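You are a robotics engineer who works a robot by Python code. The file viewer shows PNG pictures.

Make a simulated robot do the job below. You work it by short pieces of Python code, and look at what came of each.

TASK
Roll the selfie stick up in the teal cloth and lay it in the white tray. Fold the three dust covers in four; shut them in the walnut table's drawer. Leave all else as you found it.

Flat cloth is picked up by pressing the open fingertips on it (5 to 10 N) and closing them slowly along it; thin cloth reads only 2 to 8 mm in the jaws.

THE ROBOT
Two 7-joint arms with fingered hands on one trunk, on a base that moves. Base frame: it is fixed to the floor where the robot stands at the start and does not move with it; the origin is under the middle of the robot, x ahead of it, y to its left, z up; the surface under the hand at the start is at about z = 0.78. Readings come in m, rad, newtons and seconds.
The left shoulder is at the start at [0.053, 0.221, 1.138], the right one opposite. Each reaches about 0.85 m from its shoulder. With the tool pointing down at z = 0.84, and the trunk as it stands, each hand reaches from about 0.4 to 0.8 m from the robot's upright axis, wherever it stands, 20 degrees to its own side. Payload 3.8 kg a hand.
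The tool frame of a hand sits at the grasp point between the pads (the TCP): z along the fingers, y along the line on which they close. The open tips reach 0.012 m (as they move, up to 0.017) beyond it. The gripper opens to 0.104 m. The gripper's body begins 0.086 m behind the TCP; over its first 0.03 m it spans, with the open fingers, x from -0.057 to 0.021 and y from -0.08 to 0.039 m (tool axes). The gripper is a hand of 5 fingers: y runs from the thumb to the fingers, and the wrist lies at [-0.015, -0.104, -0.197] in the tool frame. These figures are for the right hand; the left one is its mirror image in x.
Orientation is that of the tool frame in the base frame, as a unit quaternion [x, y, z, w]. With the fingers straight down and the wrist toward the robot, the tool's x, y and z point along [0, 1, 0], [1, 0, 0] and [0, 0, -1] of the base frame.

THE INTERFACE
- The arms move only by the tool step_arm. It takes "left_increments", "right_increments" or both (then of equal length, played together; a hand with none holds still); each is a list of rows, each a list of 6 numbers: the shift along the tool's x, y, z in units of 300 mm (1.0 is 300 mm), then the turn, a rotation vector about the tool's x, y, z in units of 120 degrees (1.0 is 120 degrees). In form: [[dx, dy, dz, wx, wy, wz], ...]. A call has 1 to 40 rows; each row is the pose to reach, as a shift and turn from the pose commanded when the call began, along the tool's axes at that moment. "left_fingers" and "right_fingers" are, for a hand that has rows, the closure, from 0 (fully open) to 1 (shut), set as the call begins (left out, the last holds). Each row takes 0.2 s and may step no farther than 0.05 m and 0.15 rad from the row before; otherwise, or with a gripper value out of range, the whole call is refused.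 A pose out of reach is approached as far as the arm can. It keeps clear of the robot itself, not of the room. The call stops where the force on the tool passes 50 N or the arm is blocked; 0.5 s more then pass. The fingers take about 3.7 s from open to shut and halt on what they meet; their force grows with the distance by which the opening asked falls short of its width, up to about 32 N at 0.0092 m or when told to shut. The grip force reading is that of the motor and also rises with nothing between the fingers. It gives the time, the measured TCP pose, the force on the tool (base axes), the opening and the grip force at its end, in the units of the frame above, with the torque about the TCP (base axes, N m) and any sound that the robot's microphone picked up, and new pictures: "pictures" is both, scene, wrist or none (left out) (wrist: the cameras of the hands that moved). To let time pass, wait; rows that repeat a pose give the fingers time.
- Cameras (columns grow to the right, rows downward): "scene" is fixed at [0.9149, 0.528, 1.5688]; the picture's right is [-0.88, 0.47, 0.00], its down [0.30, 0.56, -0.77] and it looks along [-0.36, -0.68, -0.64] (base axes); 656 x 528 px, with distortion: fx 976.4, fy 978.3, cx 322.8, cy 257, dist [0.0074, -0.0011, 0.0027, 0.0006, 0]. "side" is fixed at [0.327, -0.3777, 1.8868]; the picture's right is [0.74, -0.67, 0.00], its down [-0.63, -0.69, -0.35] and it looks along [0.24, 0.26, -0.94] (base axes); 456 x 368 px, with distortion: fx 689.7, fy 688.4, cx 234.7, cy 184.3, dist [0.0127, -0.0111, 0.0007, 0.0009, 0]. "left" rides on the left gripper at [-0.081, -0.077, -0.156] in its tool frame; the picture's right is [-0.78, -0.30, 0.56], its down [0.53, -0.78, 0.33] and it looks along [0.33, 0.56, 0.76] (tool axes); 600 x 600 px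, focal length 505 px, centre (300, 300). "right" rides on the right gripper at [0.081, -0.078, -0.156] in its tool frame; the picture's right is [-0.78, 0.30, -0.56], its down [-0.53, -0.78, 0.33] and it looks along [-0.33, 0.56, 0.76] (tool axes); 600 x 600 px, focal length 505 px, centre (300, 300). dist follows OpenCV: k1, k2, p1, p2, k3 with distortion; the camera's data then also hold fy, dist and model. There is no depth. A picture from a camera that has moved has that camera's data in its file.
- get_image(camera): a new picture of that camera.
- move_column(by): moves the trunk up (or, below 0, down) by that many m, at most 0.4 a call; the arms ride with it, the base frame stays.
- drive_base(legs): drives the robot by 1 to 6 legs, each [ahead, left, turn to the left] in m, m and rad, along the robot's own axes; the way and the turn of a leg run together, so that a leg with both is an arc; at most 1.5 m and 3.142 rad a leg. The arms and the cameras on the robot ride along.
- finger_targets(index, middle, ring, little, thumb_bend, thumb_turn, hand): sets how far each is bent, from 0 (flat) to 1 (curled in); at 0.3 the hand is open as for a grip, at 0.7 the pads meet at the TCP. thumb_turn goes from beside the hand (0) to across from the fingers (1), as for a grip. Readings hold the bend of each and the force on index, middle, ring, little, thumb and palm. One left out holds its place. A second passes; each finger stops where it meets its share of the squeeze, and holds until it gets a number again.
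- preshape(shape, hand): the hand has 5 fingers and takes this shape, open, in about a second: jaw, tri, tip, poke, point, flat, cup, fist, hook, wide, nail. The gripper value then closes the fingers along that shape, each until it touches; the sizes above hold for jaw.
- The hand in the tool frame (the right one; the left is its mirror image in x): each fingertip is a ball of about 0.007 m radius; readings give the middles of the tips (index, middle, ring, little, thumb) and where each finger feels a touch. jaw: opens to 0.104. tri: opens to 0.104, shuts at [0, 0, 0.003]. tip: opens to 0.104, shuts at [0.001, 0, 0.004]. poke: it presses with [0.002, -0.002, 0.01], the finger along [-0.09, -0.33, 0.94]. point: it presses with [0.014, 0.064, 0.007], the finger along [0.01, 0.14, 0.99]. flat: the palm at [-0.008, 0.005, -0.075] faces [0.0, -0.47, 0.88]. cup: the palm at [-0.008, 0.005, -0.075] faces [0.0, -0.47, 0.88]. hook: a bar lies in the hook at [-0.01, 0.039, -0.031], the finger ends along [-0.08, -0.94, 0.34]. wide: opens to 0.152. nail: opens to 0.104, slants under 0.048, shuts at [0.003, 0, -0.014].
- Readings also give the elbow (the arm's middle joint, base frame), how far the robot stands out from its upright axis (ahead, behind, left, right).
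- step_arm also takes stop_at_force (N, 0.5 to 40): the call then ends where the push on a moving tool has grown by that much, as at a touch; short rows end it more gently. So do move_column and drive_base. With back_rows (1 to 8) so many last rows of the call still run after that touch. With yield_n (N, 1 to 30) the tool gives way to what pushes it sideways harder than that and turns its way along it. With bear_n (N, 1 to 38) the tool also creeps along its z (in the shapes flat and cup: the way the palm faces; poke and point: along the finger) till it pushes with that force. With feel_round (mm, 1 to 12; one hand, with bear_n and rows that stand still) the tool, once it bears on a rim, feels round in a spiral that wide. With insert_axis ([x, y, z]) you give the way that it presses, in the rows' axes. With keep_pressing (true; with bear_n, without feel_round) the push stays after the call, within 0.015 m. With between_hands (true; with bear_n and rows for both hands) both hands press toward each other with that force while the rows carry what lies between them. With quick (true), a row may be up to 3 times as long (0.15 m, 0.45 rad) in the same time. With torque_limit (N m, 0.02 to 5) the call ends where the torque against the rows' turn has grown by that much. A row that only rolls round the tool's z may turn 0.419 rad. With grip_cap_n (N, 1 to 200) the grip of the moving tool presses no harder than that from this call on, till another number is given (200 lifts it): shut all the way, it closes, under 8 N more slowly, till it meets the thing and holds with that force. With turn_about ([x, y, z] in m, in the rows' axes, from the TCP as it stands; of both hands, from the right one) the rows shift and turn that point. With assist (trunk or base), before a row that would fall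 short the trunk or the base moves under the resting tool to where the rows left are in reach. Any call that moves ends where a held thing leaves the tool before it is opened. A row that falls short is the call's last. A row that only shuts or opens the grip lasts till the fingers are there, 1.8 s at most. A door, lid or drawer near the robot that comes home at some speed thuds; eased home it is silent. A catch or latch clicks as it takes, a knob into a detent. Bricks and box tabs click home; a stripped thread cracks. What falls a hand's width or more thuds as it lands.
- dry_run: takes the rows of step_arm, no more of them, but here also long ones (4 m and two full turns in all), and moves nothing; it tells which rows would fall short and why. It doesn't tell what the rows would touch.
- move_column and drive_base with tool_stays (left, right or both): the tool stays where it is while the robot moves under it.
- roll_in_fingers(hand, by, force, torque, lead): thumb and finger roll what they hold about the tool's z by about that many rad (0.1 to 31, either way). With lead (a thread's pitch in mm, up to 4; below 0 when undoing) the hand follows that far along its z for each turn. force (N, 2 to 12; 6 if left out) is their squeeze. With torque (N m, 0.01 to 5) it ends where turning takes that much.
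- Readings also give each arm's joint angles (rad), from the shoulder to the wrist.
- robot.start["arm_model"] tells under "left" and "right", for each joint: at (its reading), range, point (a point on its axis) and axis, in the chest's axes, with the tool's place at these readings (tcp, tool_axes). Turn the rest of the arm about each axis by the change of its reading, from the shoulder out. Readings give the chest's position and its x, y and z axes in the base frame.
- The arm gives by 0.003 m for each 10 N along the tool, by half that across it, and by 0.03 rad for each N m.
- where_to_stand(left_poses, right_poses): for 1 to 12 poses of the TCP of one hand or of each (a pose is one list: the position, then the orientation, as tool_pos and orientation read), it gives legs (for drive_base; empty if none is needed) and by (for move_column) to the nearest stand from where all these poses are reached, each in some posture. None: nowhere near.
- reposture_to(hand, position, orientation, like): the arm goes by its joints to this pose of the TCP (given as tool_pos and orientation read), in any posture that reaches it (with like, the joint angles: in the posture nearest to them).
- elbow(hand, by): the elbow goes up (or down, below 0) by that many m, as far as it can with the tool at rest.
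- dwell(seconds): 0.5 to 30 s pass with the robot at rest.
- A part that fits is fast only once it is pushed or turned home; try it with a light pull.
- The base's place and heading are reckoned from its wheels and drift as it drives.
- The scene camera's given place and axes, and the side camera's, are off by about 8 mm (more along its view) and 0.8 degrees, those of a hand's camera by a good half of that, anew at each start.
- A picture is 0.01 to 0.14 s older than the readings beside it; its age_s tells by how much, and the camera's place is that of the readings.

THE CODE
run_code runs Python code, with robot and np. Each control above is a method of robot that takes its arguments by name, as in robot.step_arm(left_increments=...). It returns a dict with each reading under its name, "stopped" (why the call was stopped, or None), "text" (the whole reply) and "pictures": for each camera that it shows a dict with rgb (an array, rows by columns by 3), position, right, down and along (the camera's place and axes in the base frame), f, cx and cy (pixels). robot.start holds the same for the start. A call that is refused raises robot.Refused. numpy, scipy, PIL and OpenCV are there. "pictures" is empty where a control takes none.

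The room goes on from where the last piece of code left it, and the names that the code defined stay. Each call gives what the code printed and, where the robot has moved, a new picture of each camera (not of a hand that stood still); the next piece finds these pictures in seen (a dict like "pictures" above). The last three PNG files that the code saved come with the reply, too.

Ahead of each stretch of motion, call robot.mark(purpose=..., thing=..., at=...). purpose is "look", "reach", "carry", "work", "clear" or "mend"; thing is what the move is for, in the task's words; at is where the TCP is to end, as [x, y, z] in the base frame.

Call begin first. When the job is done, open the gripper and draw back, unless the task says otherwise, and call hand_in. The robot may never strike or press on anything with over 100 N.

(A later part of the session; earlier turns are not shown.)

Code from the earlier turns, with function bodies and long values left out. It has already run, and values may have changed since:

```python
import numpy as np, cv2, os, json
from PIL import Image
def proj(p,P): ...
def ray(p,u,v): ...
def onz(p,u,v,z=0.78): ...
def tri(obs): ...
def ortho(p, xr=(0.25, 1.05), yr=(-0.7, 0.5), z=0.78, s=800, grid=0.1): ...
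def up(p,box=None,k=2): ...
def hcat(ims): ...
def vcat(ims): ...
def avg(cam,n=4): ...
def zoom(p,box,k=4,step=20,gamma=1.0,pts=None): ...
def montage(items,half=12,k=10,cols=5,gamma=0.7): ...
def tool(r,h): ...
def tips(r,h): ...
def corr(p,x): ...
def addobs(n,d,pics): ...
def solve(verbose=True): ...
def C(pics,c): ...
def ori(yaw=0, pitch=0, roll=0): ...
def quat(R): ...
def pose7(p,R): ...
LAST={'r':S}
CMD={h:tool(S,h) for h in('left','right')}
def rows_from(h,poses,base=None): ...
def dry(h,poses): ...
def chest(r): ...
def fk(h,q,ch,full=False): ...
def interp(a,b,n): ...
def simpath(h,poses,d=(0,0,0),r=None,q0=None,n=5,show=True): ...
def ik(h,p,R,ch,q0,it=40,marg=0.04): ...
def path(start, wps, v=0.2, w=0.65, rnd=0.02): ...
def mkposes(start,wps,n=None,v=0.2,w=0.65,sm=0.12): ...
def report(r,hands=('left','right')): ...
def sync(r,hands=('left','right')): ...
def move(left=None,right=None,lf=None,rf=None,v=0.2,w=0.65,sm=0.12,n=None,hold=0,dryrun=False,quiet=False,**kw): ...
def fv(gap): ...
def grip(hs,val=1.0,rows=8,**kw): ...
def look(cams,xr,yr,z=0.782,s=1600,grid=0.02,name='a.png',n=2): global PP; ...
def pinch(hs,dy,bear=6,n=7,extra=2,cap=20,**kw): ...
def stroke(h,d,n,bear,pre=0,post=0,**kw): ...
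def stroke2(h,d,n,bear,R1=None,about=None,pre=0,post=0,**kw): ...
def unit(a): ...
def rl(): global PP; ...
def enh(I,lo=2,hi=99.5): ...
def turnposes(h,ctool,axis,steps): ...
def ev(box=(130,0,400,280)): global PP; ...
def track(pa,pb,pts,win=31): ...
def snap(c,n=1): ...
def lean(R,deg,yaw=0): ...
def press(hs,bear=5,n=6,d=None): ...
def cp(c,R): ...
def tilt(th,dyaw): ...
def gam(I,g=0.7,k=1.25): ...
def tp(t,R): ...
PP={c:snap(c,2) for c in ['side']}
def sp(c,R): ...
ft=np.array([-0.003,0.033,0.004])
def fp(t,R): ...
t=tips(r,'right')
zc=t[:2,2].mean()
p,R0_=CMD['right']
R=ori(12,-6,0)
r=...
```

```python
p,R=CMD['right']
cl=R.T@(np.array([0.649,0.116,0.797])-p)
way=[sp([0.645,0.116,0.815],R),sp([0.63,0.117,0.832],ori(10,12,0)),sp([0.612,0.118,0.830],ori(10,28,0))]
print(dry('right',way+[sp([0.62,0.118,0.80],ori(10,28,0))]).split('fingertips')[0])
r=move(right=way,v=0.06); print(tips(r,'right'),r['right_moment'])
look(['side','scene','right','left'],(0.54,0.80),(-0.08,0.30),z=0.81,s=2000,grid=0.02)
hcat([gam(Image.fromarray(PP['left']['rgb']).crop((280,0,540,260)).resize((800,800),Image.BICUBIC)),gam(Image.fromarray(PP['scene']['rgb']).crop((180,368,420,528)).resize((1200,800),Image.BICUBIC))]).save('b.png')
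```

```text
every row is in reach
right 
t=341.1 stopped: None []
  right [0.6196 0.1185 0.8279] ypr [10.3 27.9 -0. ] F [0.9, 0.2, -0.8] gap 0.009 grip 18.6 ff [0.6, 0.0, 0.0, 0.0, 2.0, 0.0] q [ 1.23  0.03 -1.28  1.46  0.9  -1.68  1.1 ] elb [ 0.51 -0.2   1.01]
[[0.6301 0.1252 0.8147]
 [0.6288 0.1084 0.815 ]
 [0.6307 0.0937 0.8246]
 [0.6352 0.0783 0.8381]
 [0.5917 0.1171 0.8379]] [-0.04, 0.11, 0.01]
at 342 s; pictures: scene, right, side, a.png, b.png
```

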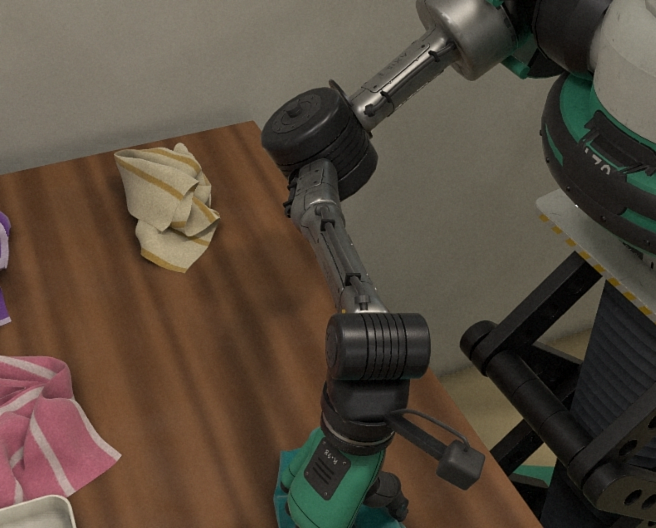

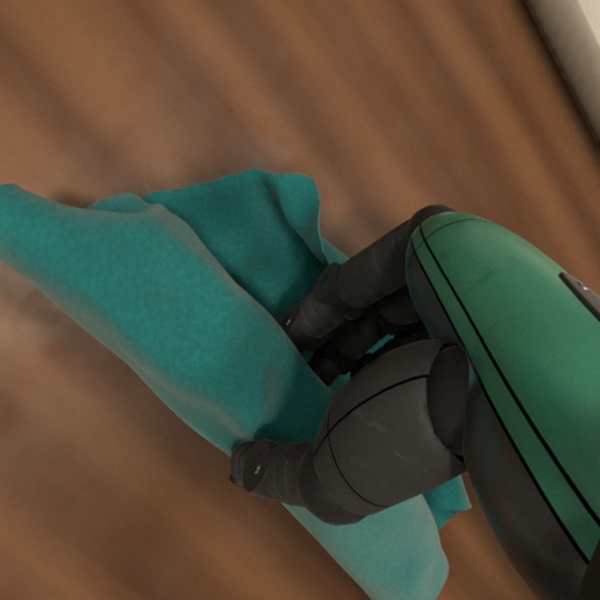

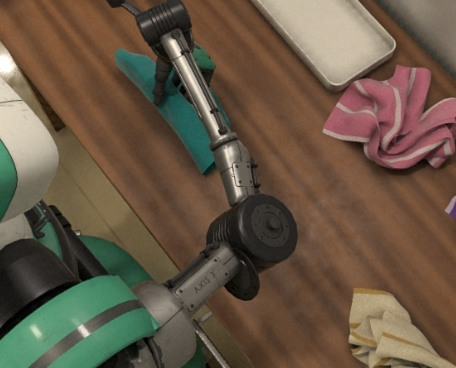

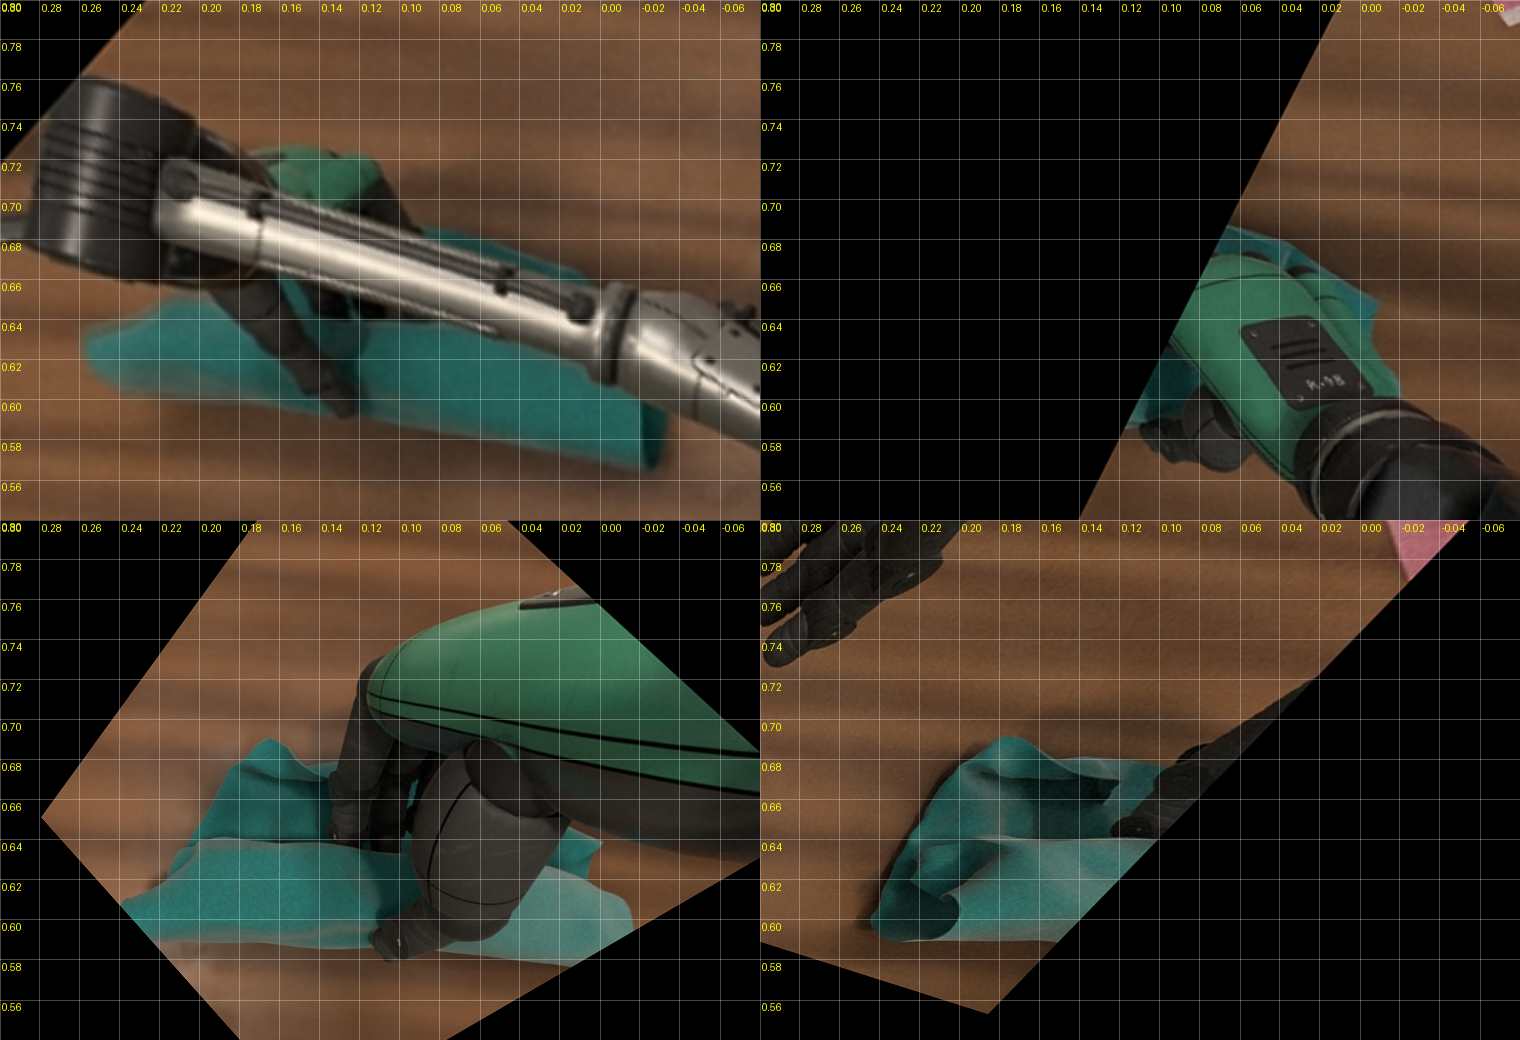

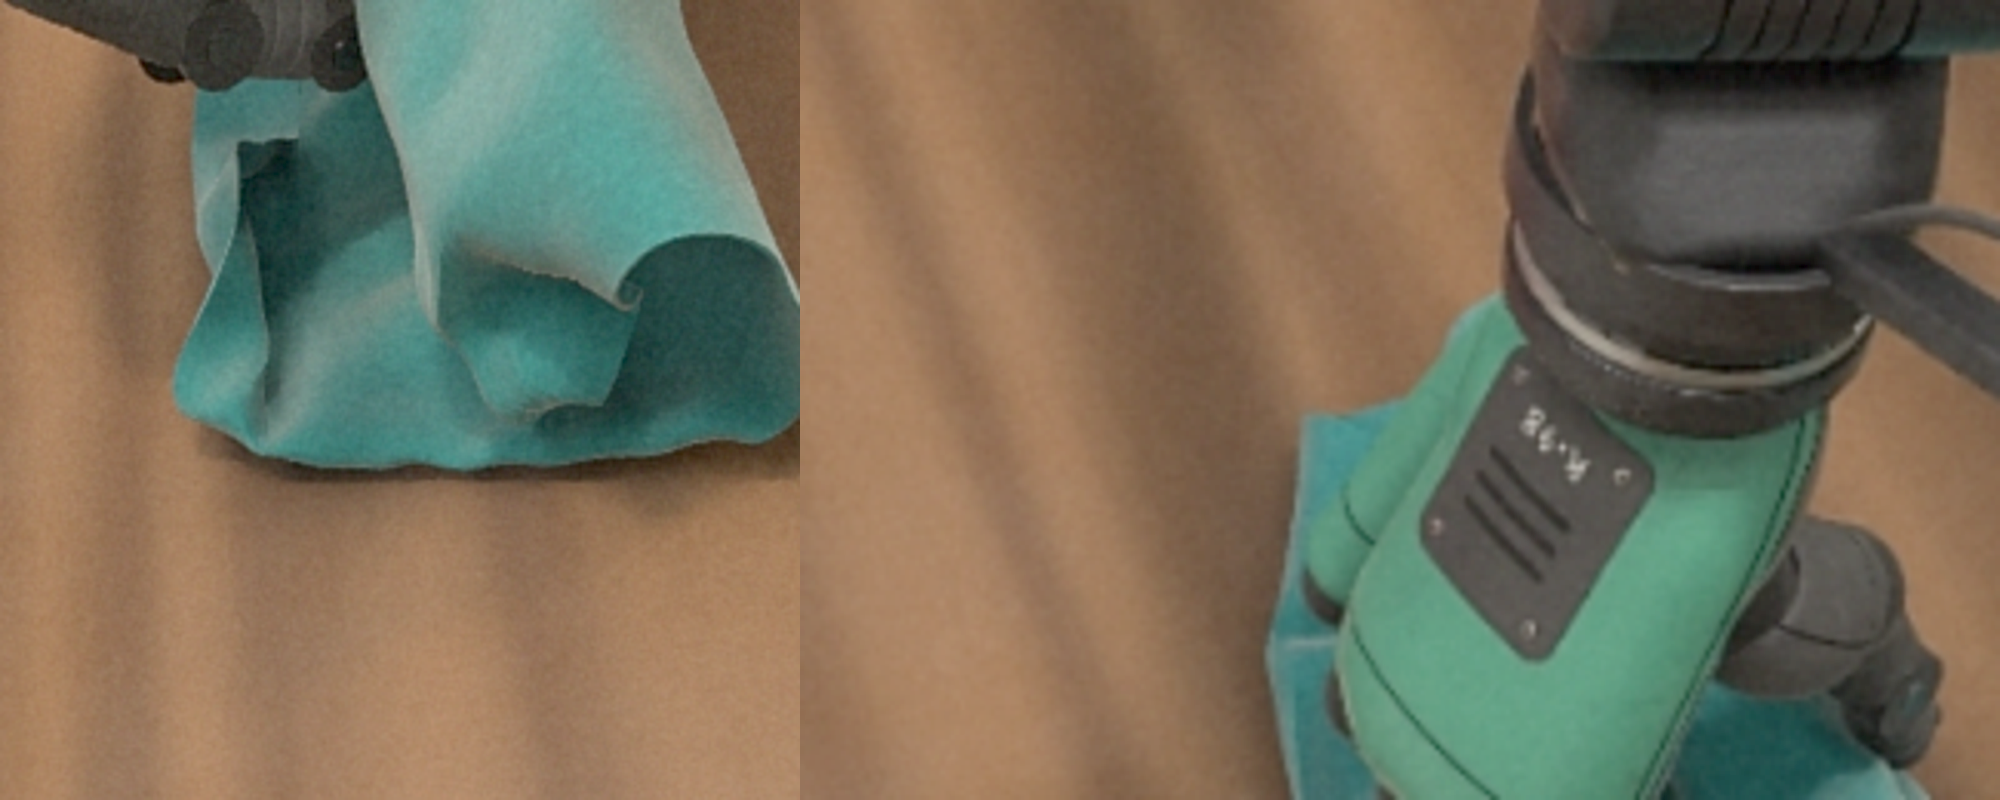

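```python
IT=np.array([0.0121,0.096,-0.0245])
for x,y,yw,pit in((0.60,0.125,0,-19),(0.615,0.125,0,-19),(0.60,0.125,6,-15),(0.60,0.09,4,-19)):
    R=ori(yw,pit,0); ps=np.array([x,y,0.835])-R@IT
    print(x,y,yw,pit,dry('right',[(ps+[0.02,0,0.05],ori(yw,0,0)),(ps,R),(ps+[0,0,-0.025],R),(ps+[0.1,0,-0.025],R)]).split('fingertips')[0][:260])
```

```text
0.6 0.125 0 -19 every row is in reach
right 
0.615 0.125 0 -19 every row is in reach
right 
0.6 0.125 6 -15 every row is in reach
right 
0.6 0.09 4 -19 every row is in reach
right
at 342 s; pictures: scene, side
```

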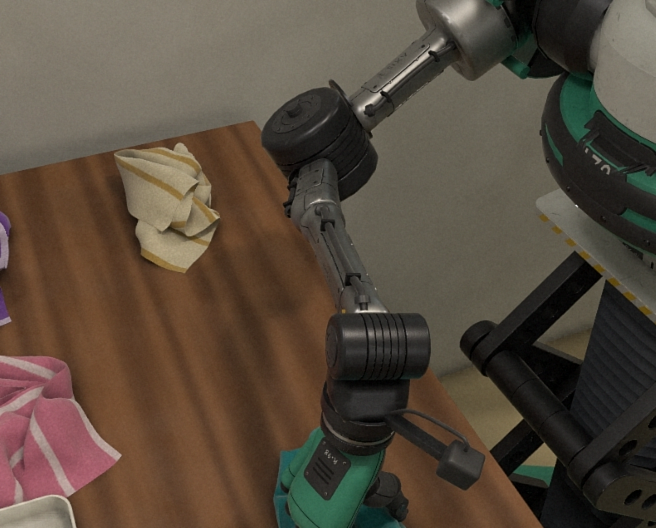

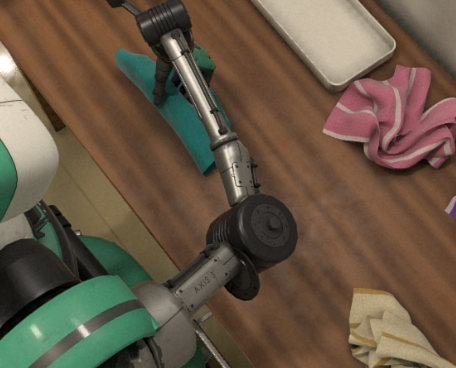

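```python
p,R=CMD['right']
R=ori(13,28,0)
r=move(right=[(p+[-0.012,0,-0.012],R),(p+[-0.006,0,-0.0235],R)],v=0.04,sm=0.06)
print(tips(r,'right'),r['right_moment'])
p,R=CMD['right']
r=move(right=[(p+[0.002,0,0.006],R)],rf=fv(0.05),n=5,sm=0.02,quiet=True)
r=move(right=[(p+[0.006,0,0.035],ori(10,15,0)),(np.array([0.575,0.12,0.84]),ori(4,-8,0))],v=0.12)
look(['side','scene','right','left'],(0.54,0.80),(-0.08,0.30),z=0.795,s=2000,grid=0.02)
hcat([gam(Image.fromarray(PP['left']['rgb']).crop((280,0,540,260)).resize((800,800),Image.BICUBIC)),gam(Image.fromarray(PP['scene']['rgb']).crop((180,368,420,528)).resize((1200,800),Image.BICUBIC))]).save('b.png')
```

```text
t=343.8 stopped: None []
  right [0.6131 0.1191 0.8068] ypr [13.1 28.   0.1] F [-1.2, 0.4, 4.5] gap 0.007 grip 17.8 ff [0.4, 0.1, 0.0, 0.1, 1.9, 0.1] q [ 1.22  0.04 -1.33  1.45  0.9  -1.63  1.07] elb [ 0.51 -0.2   1.  ]
[[0.62   0.1279 0.7954]
 [0.6213 0.1081 0.7954]
 [0.6265 0.094  0.8034]
 [0.6307 0.0796 0.8169]
 [0.5837 0.1153 0.8171]] [-0.05, 0.13, 0.02]
t=347.1 stopped: None []
  right [0.5746 0.1198 0.8397] ypr [ 3.9 -8.4  0.3] F [0.4, -0.1, 0.1] gap 0.0505 grip 0.1 ff [0.0, 0.0, 0.0, 0.0, 0.0, 0.1] q [ 1.22  0.12 -1.6   1.98  0.28 -1.79  1.63] elb [ 0.5  -0.23  1.  ]
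at 347 s; pictures: scene, right, side, a.png, b.png
```

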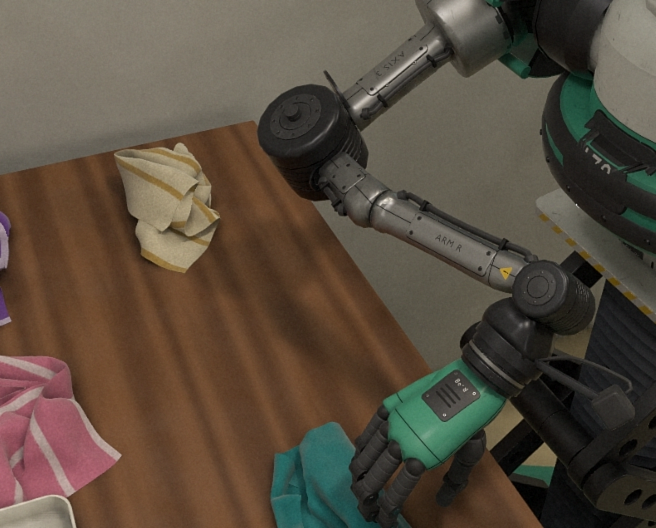

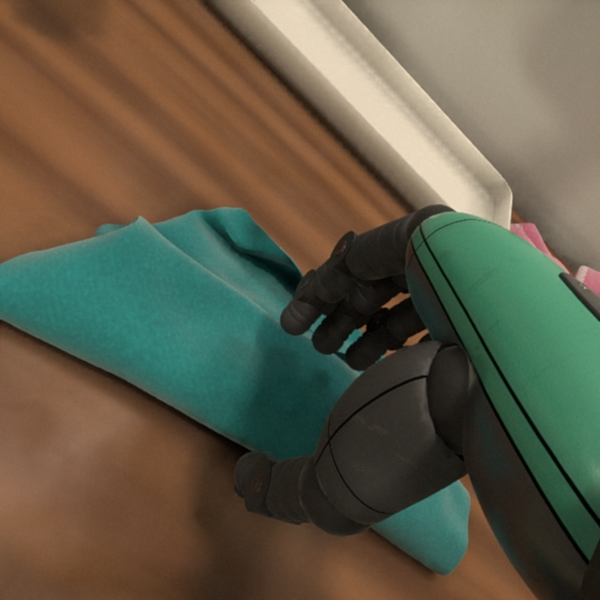

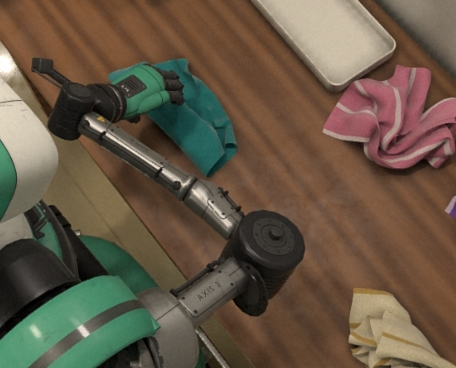

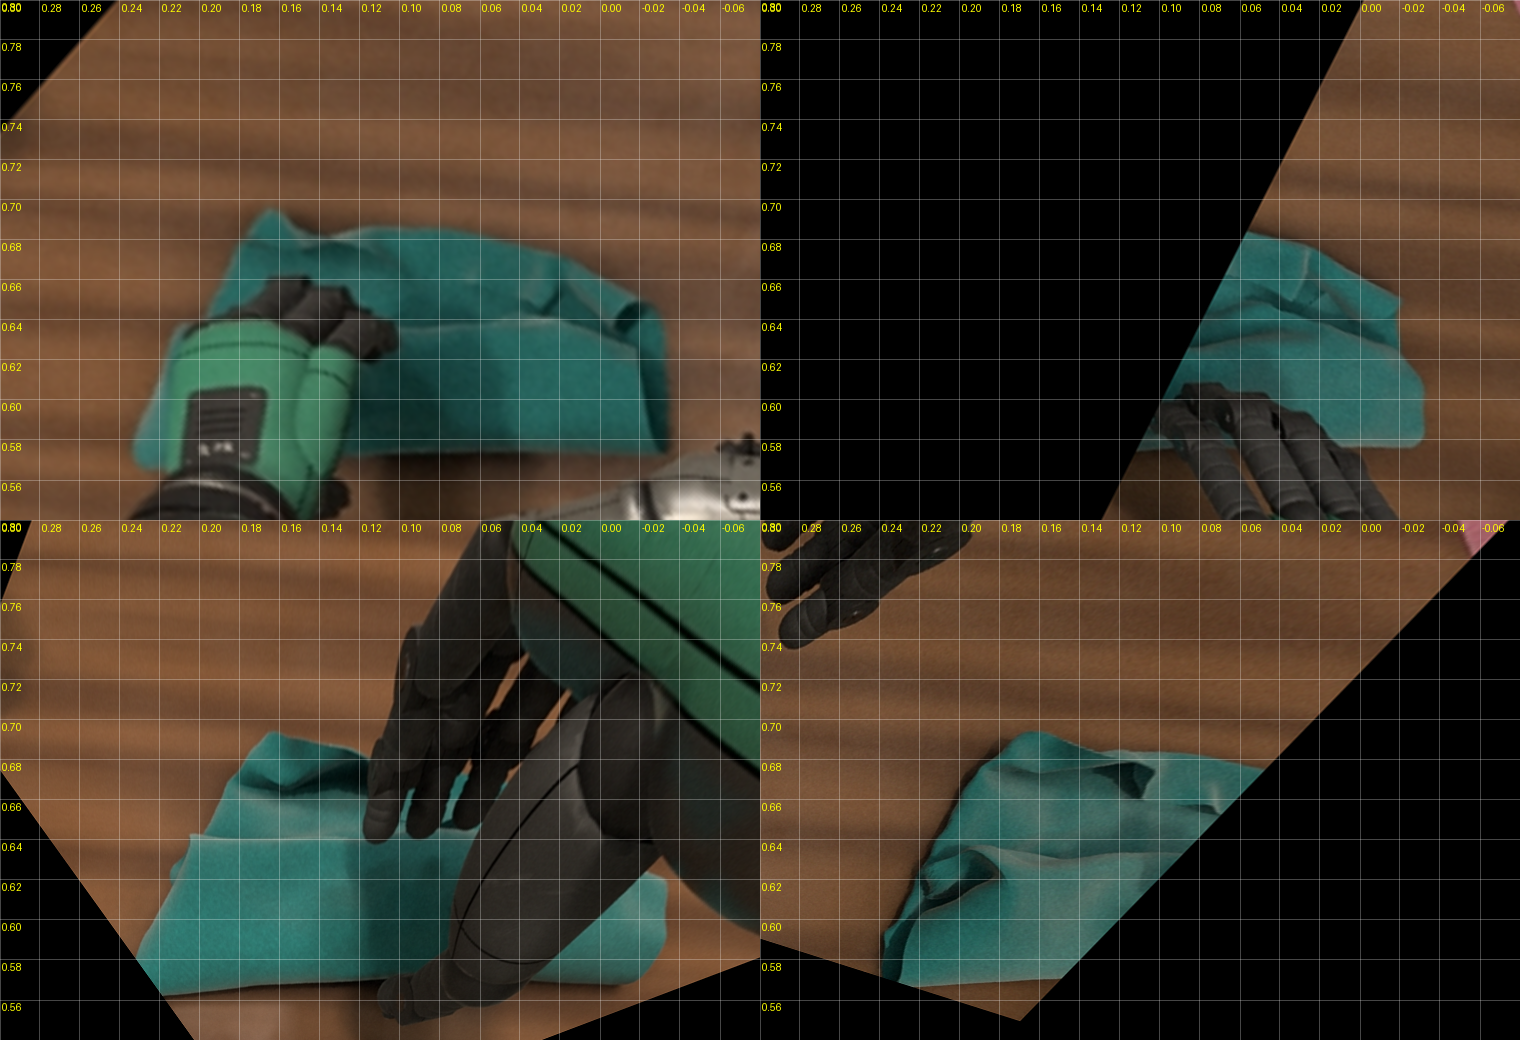

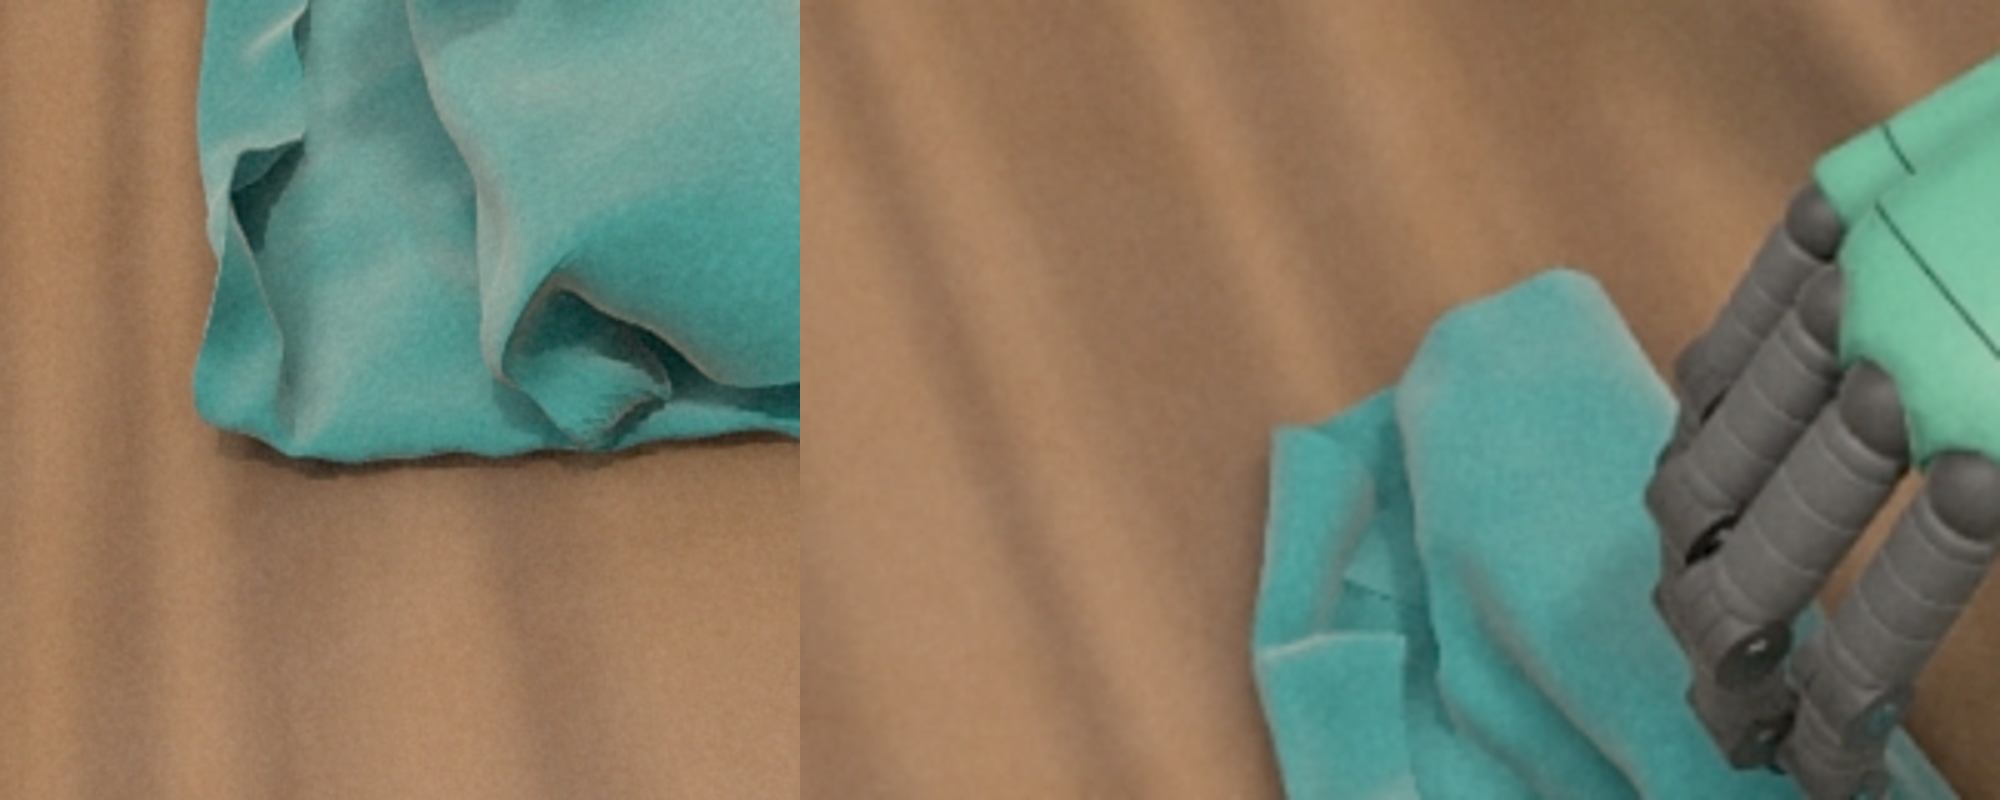

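```python
R=ori(5,0,0)
ft=np.array([-0.003,0.050,0.004])
robot.mark(purpose='mend',thing='selfie stick: nudge it into the fold of the teal cloth',at=[0.545,0.112,0.80])
way=[fp([0.647,0.117,0.83],R),fp([0.647,0.117,0.798],R)]
print(dry('right',way+[fp([0.595,0.114,0.798],R)]).split('fingertips')[0])
r=move(right=way,rf=fv(0.086),v=0.06,n=8); print(tips(r,'right'))
r=move(right=[fp([0.600,0.114,0.798],R)],v=0.04,sm=0.05); print(tips(r,'right'))
look(['side','scene','right','left'],(0.50,0.76),(-0.08,0.30),z=0.795,s=2000,grid=0.02)
hcat([gam(Image.fromarray(PP['left']['rgb']).crop((320,0,580,260)).resize((800,800),Image.BICUBIC)),gam(Image.fromarray(PP['scene']['rgb']).crop((220,368,460,528)).resize((1200,800),Image.BICUBIC))]).save('b.png')
```

```text
every row is in reach
right 
t=348.9 stopped: None []
  right [0.5963 0.116  0.802 ] ypr [ 4.9 -0.2  0.2] F [0.3, -0.2, 0.0] gap 0.0838 grip 0.1 ff [0.0, 0.0, 0.1, 0.0, 0.0, 0.0] q [ 1.18  0.15 -1.56  1.85  0.39 -1.64  1.54] elb [ 0.5  -0.24  0.99]
[[0.6458 0.1256 0.7978]
 [0.6464 0.1091 0.7979]
 [0.6498 0.0929 0.8015]
 [0.6491 0.0785 0.8179]
 [0.5456 0.1111 0.7986]]
t=350.8 stopped: None []
  right [0.5493 0.1125 0.8017] ypr [ 4.9 -0.2  0.2] F [0.5, 0.1, -0.1] gap 0.085 grip 0.1 ff [0.0, 0.1, 0.0, 0.1, 0.0, 0.0] q [ 1.14  0.15 -1.6   1.97  0.34 -1.74  1.61] elb [ 0.49 -0.24  0.98]
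[[0.5988 0.1221 0.7975]
 [0.6002 0.1062 0.7979]
 [0.6028 0.0894 0.8012]
 [0.6021 0.075  0.8176]
 [0.4986 0.1076 0.7983]]
at 351 s; pictures: scene, right, side, a.png, b.png
```

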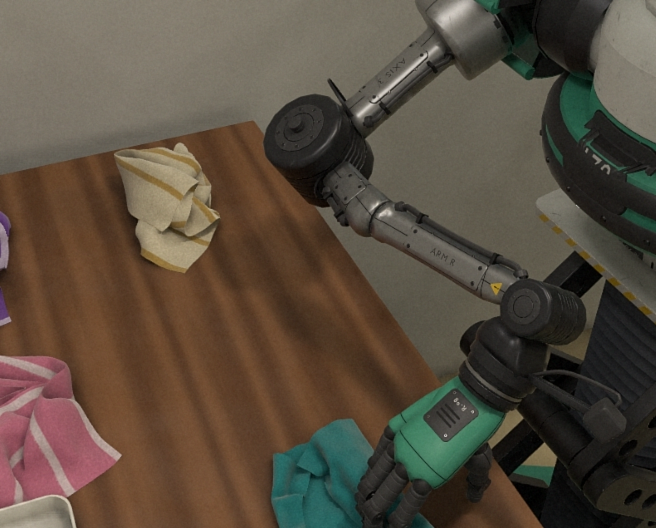

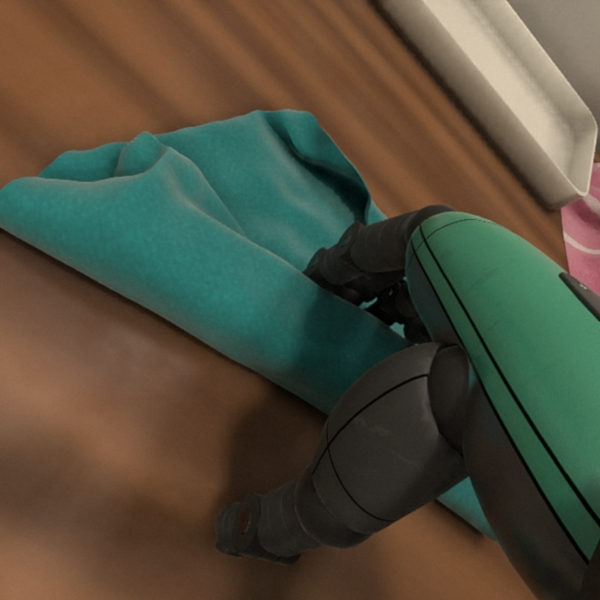

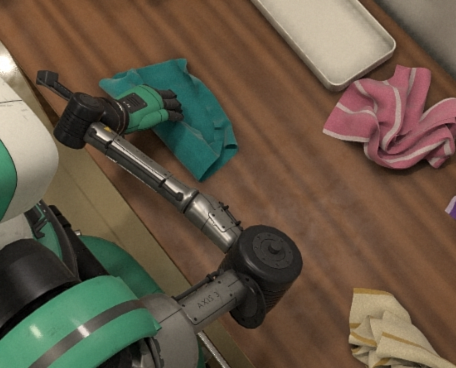

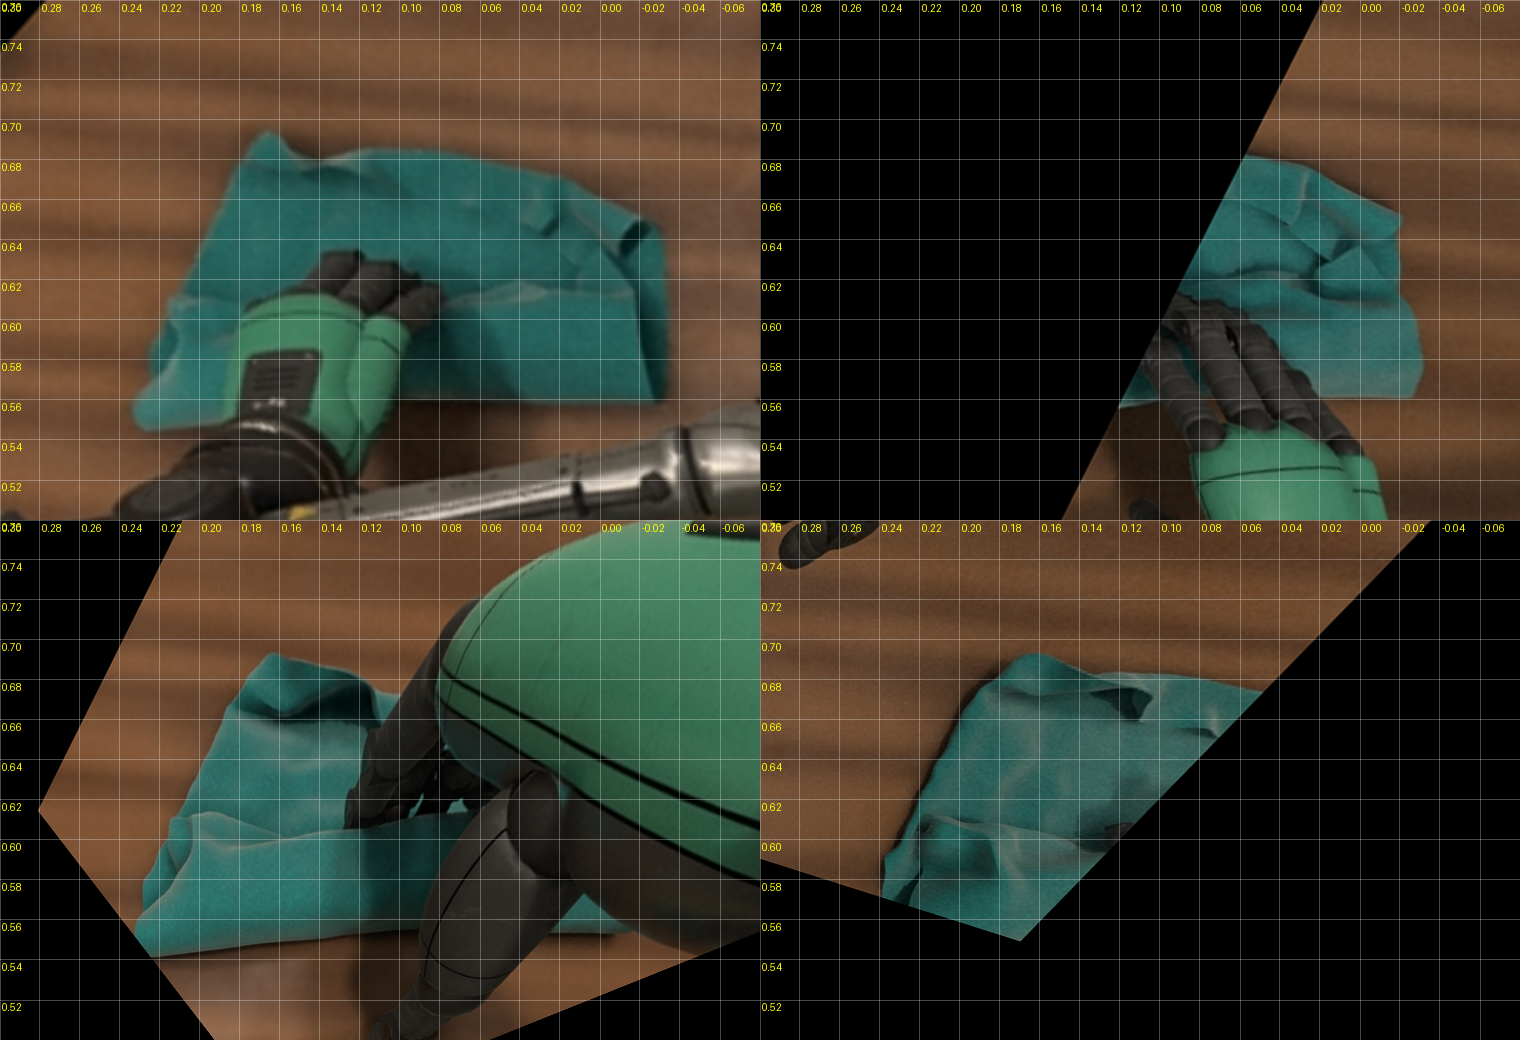

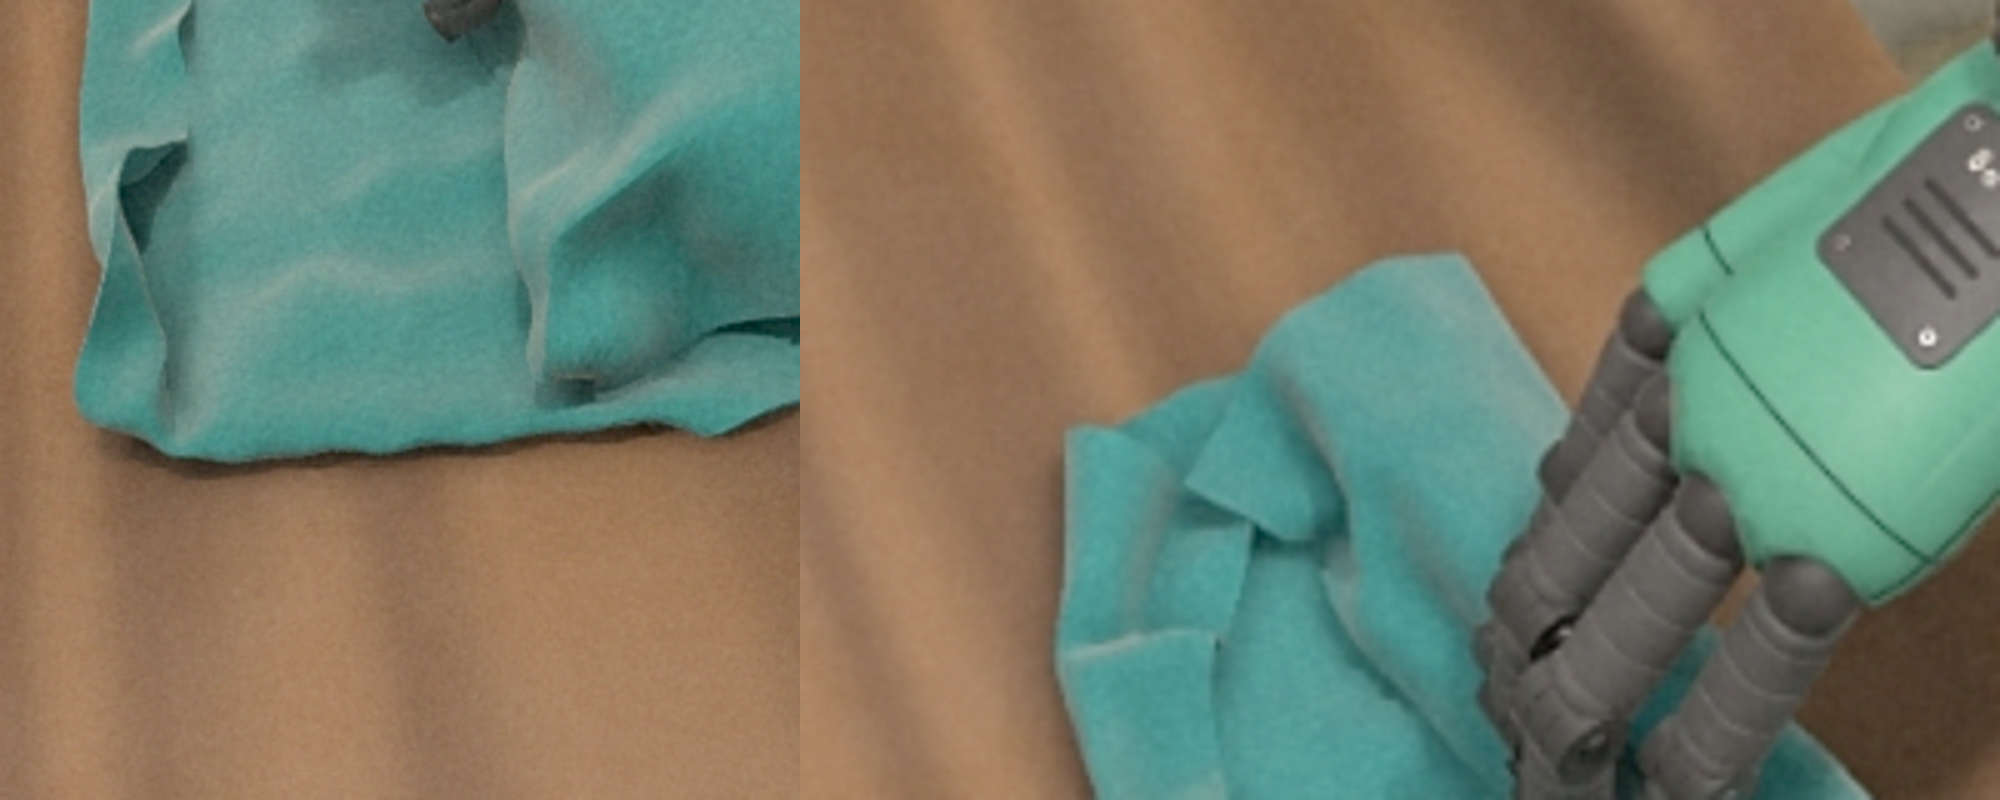

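```python
p,R=CMD['right']
robot.mark(purpose='work',thing='teal cloth: smooth the far hem flat',at=[0.63,0.09,0.775])
r=move(right=[(p+[0.012,0,0.012],R),(np.array([0.565,0.10,0.825]),ori(0,3,0))],v=0.1,quiet=True)
r=robot.preshape(shape='flat',hand='right'); LAST['r']=r; print(r['stopped'])
Rp=ori(-6,0,0)
r=move(right=[tp([0.665,0.073,0.803],Rp)],v=0.1,quiet=True)
r=move(right=[tp([0.665,0.073,0.783],Rp)],v=0.04,stop_at_force=1.2); sync(r,['right'])
t=tips(r,'right')[1]; print(t)
if t[2]<0.796:
    r=move(right=[tp([0.669,0.072,t[2]-0.0005],Rp),tp([0.73,0.066,t[2]-0.0005],Rp)],v=0.06,sm=0.05)
    print(tips(r,'right'))
look(['side','scene','right','left'],(0.52,0.78),(-0.08,0.30),z=0.787,s=2000,grid=0.02)
```

```text
None
t=355.6 stopped: stopped in row 5 (right hand): the force on the tool changed by as much as was asked; the commanded pose now lies on the row's line, as far along as the tool got []
  right [0.5604 0.0943 0.7676] ypr [-5.7 -0.2  0. ] F [1.0, 0.1, 1.5] gap 0.096 grip 0.2 ff [0.1, 0.0, 0.0, 0.1, 0.0, 0.0] q [ 1.08  0.16 -1.61  1.89  0.28 -1.78  1.73] elb [ 0.48 -0.24  0.96]
[0.6658 0.0732 0.7878]
t=357.6 stopped: None []
  right [0.6255 0.0873 0.7682] ypr [-6.2 -0.2  0.1] F [0.0, -0.3, 0.7] gap 0.096 grip 0.0 ff [0.0, 0.0, 0.0, 0.1, 0.0, 0.0] q [ 1.13  0.18 -1.55  1.76  0.33 -1.65  1.64] elb [ 0.49 -0.25  0.98]
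[[0.7212 0.0885 0.7937]
 [0.7286 0.0657 0.7867]
 [0.7193 0.0443 0.7928]
 [0.694  0.0245 0.805 ]
 [0.6845 0.1208 0.816 ]]
at 358 s; pictures: scene, right, side, a.png
```

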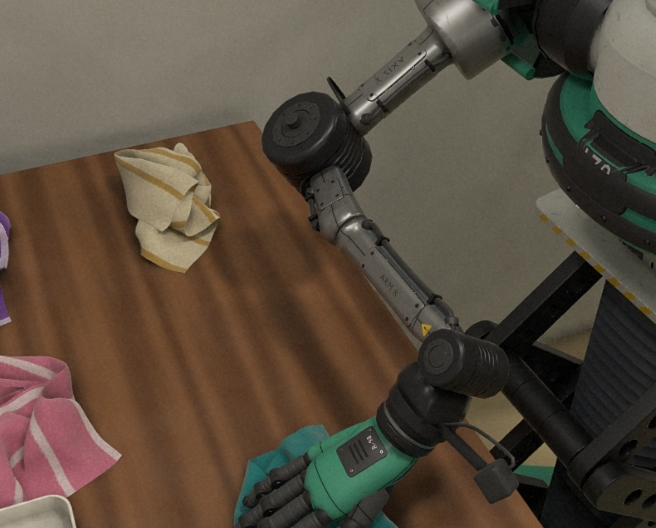

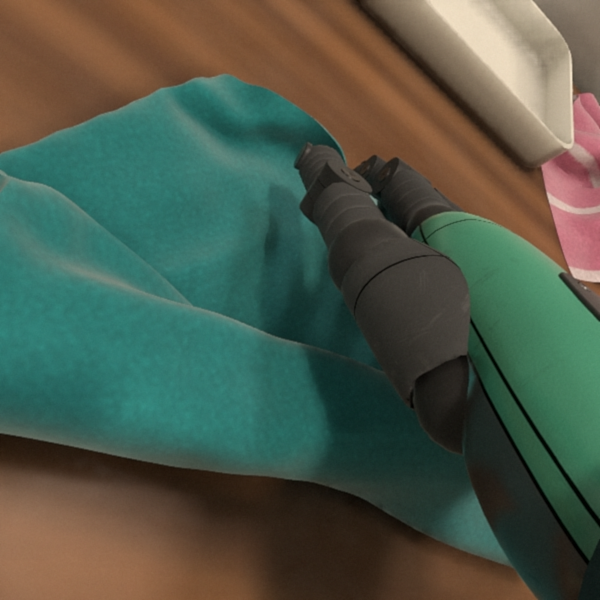

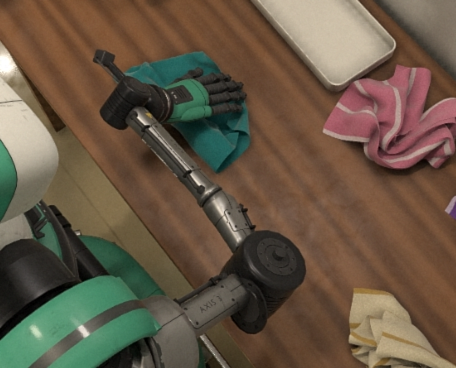

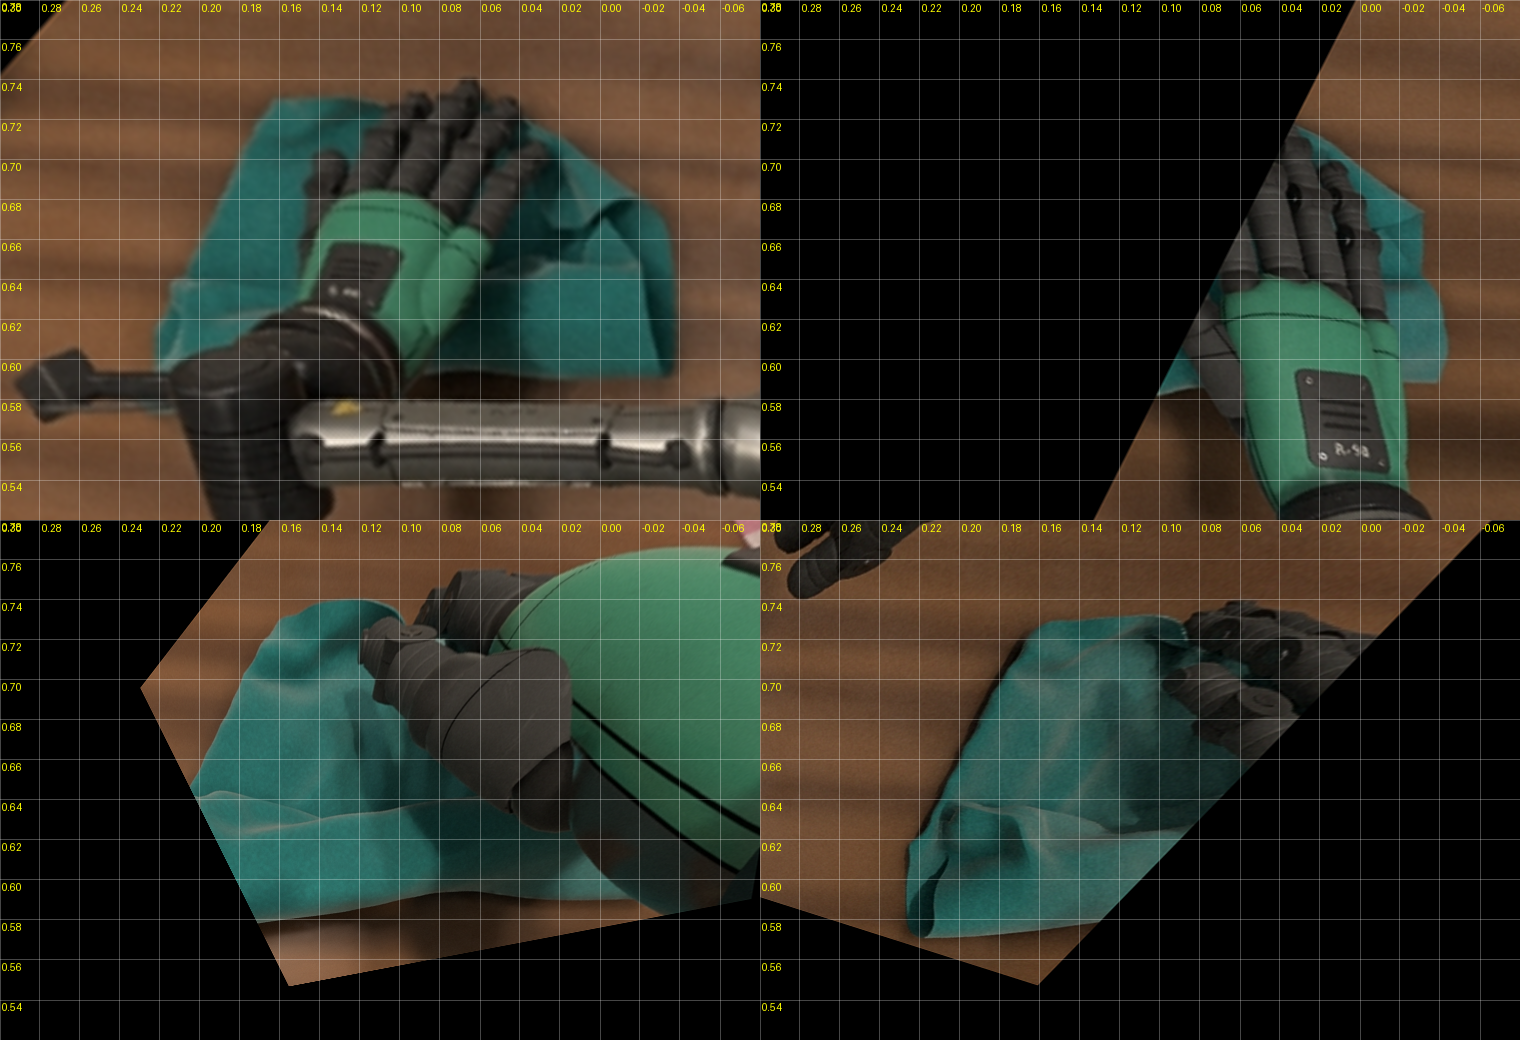

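```python
p,R=CMD['right']
Rs=ori(4,-19,0); ps=np.array([0.603,0.125,0.838])-Rs@IT
robot.mark(purpose='work',thing='roll the selfie stick up in the teal cloth',at=[0.68,0.11,0.755])
r=move(right=[(p+[0,0,0.03],R),(ps+[0.03,-0.005,0.02],ori(2,-12,0)),(ps,Rs)],v=0.15); print(tips(r,'right'))
look(['side','scene','right','left'],(0.52,0.78),(-0.08,0.30),z=0.79,s=2000,grid=0.02)
hcat([gam(Image.fromarray(PP['left']['rgb']).crop((280,0,540,260)).resize((800,800),Image.BICUBIC)),gam(Image.fromarray(PP['scene']['rgb']).crop((200,368,440,528)).resize((1200,800),Image.BICUBIC))]).save('b.png')
```

```text
t=359.5 stopped: None []
  right [0.5212 0.1075 0.783 ] ypr [  4.  -19.   -0.1] F [0.8, -0.1, 0.2] gap 0.096 grip 0.1 ff [0.1, 0.1, 0.0, 0.0, 0.0, 0.0] q [ 1.1   0.1  -1.88  2.02 -0.07 -1.88  1.81] elb [ 0.48 -0.22  0.96]
[[0.602  0.1247 0.8376]
 [0.616  0.1029 0.8352]
 [0.608  0.0809 0.8378]
 [0.5838 0.0568 0.8421]
 [0.5552 0.1497 0.8458]]
at 360 s; pictures: scene, right, side, a.png, b.png
```

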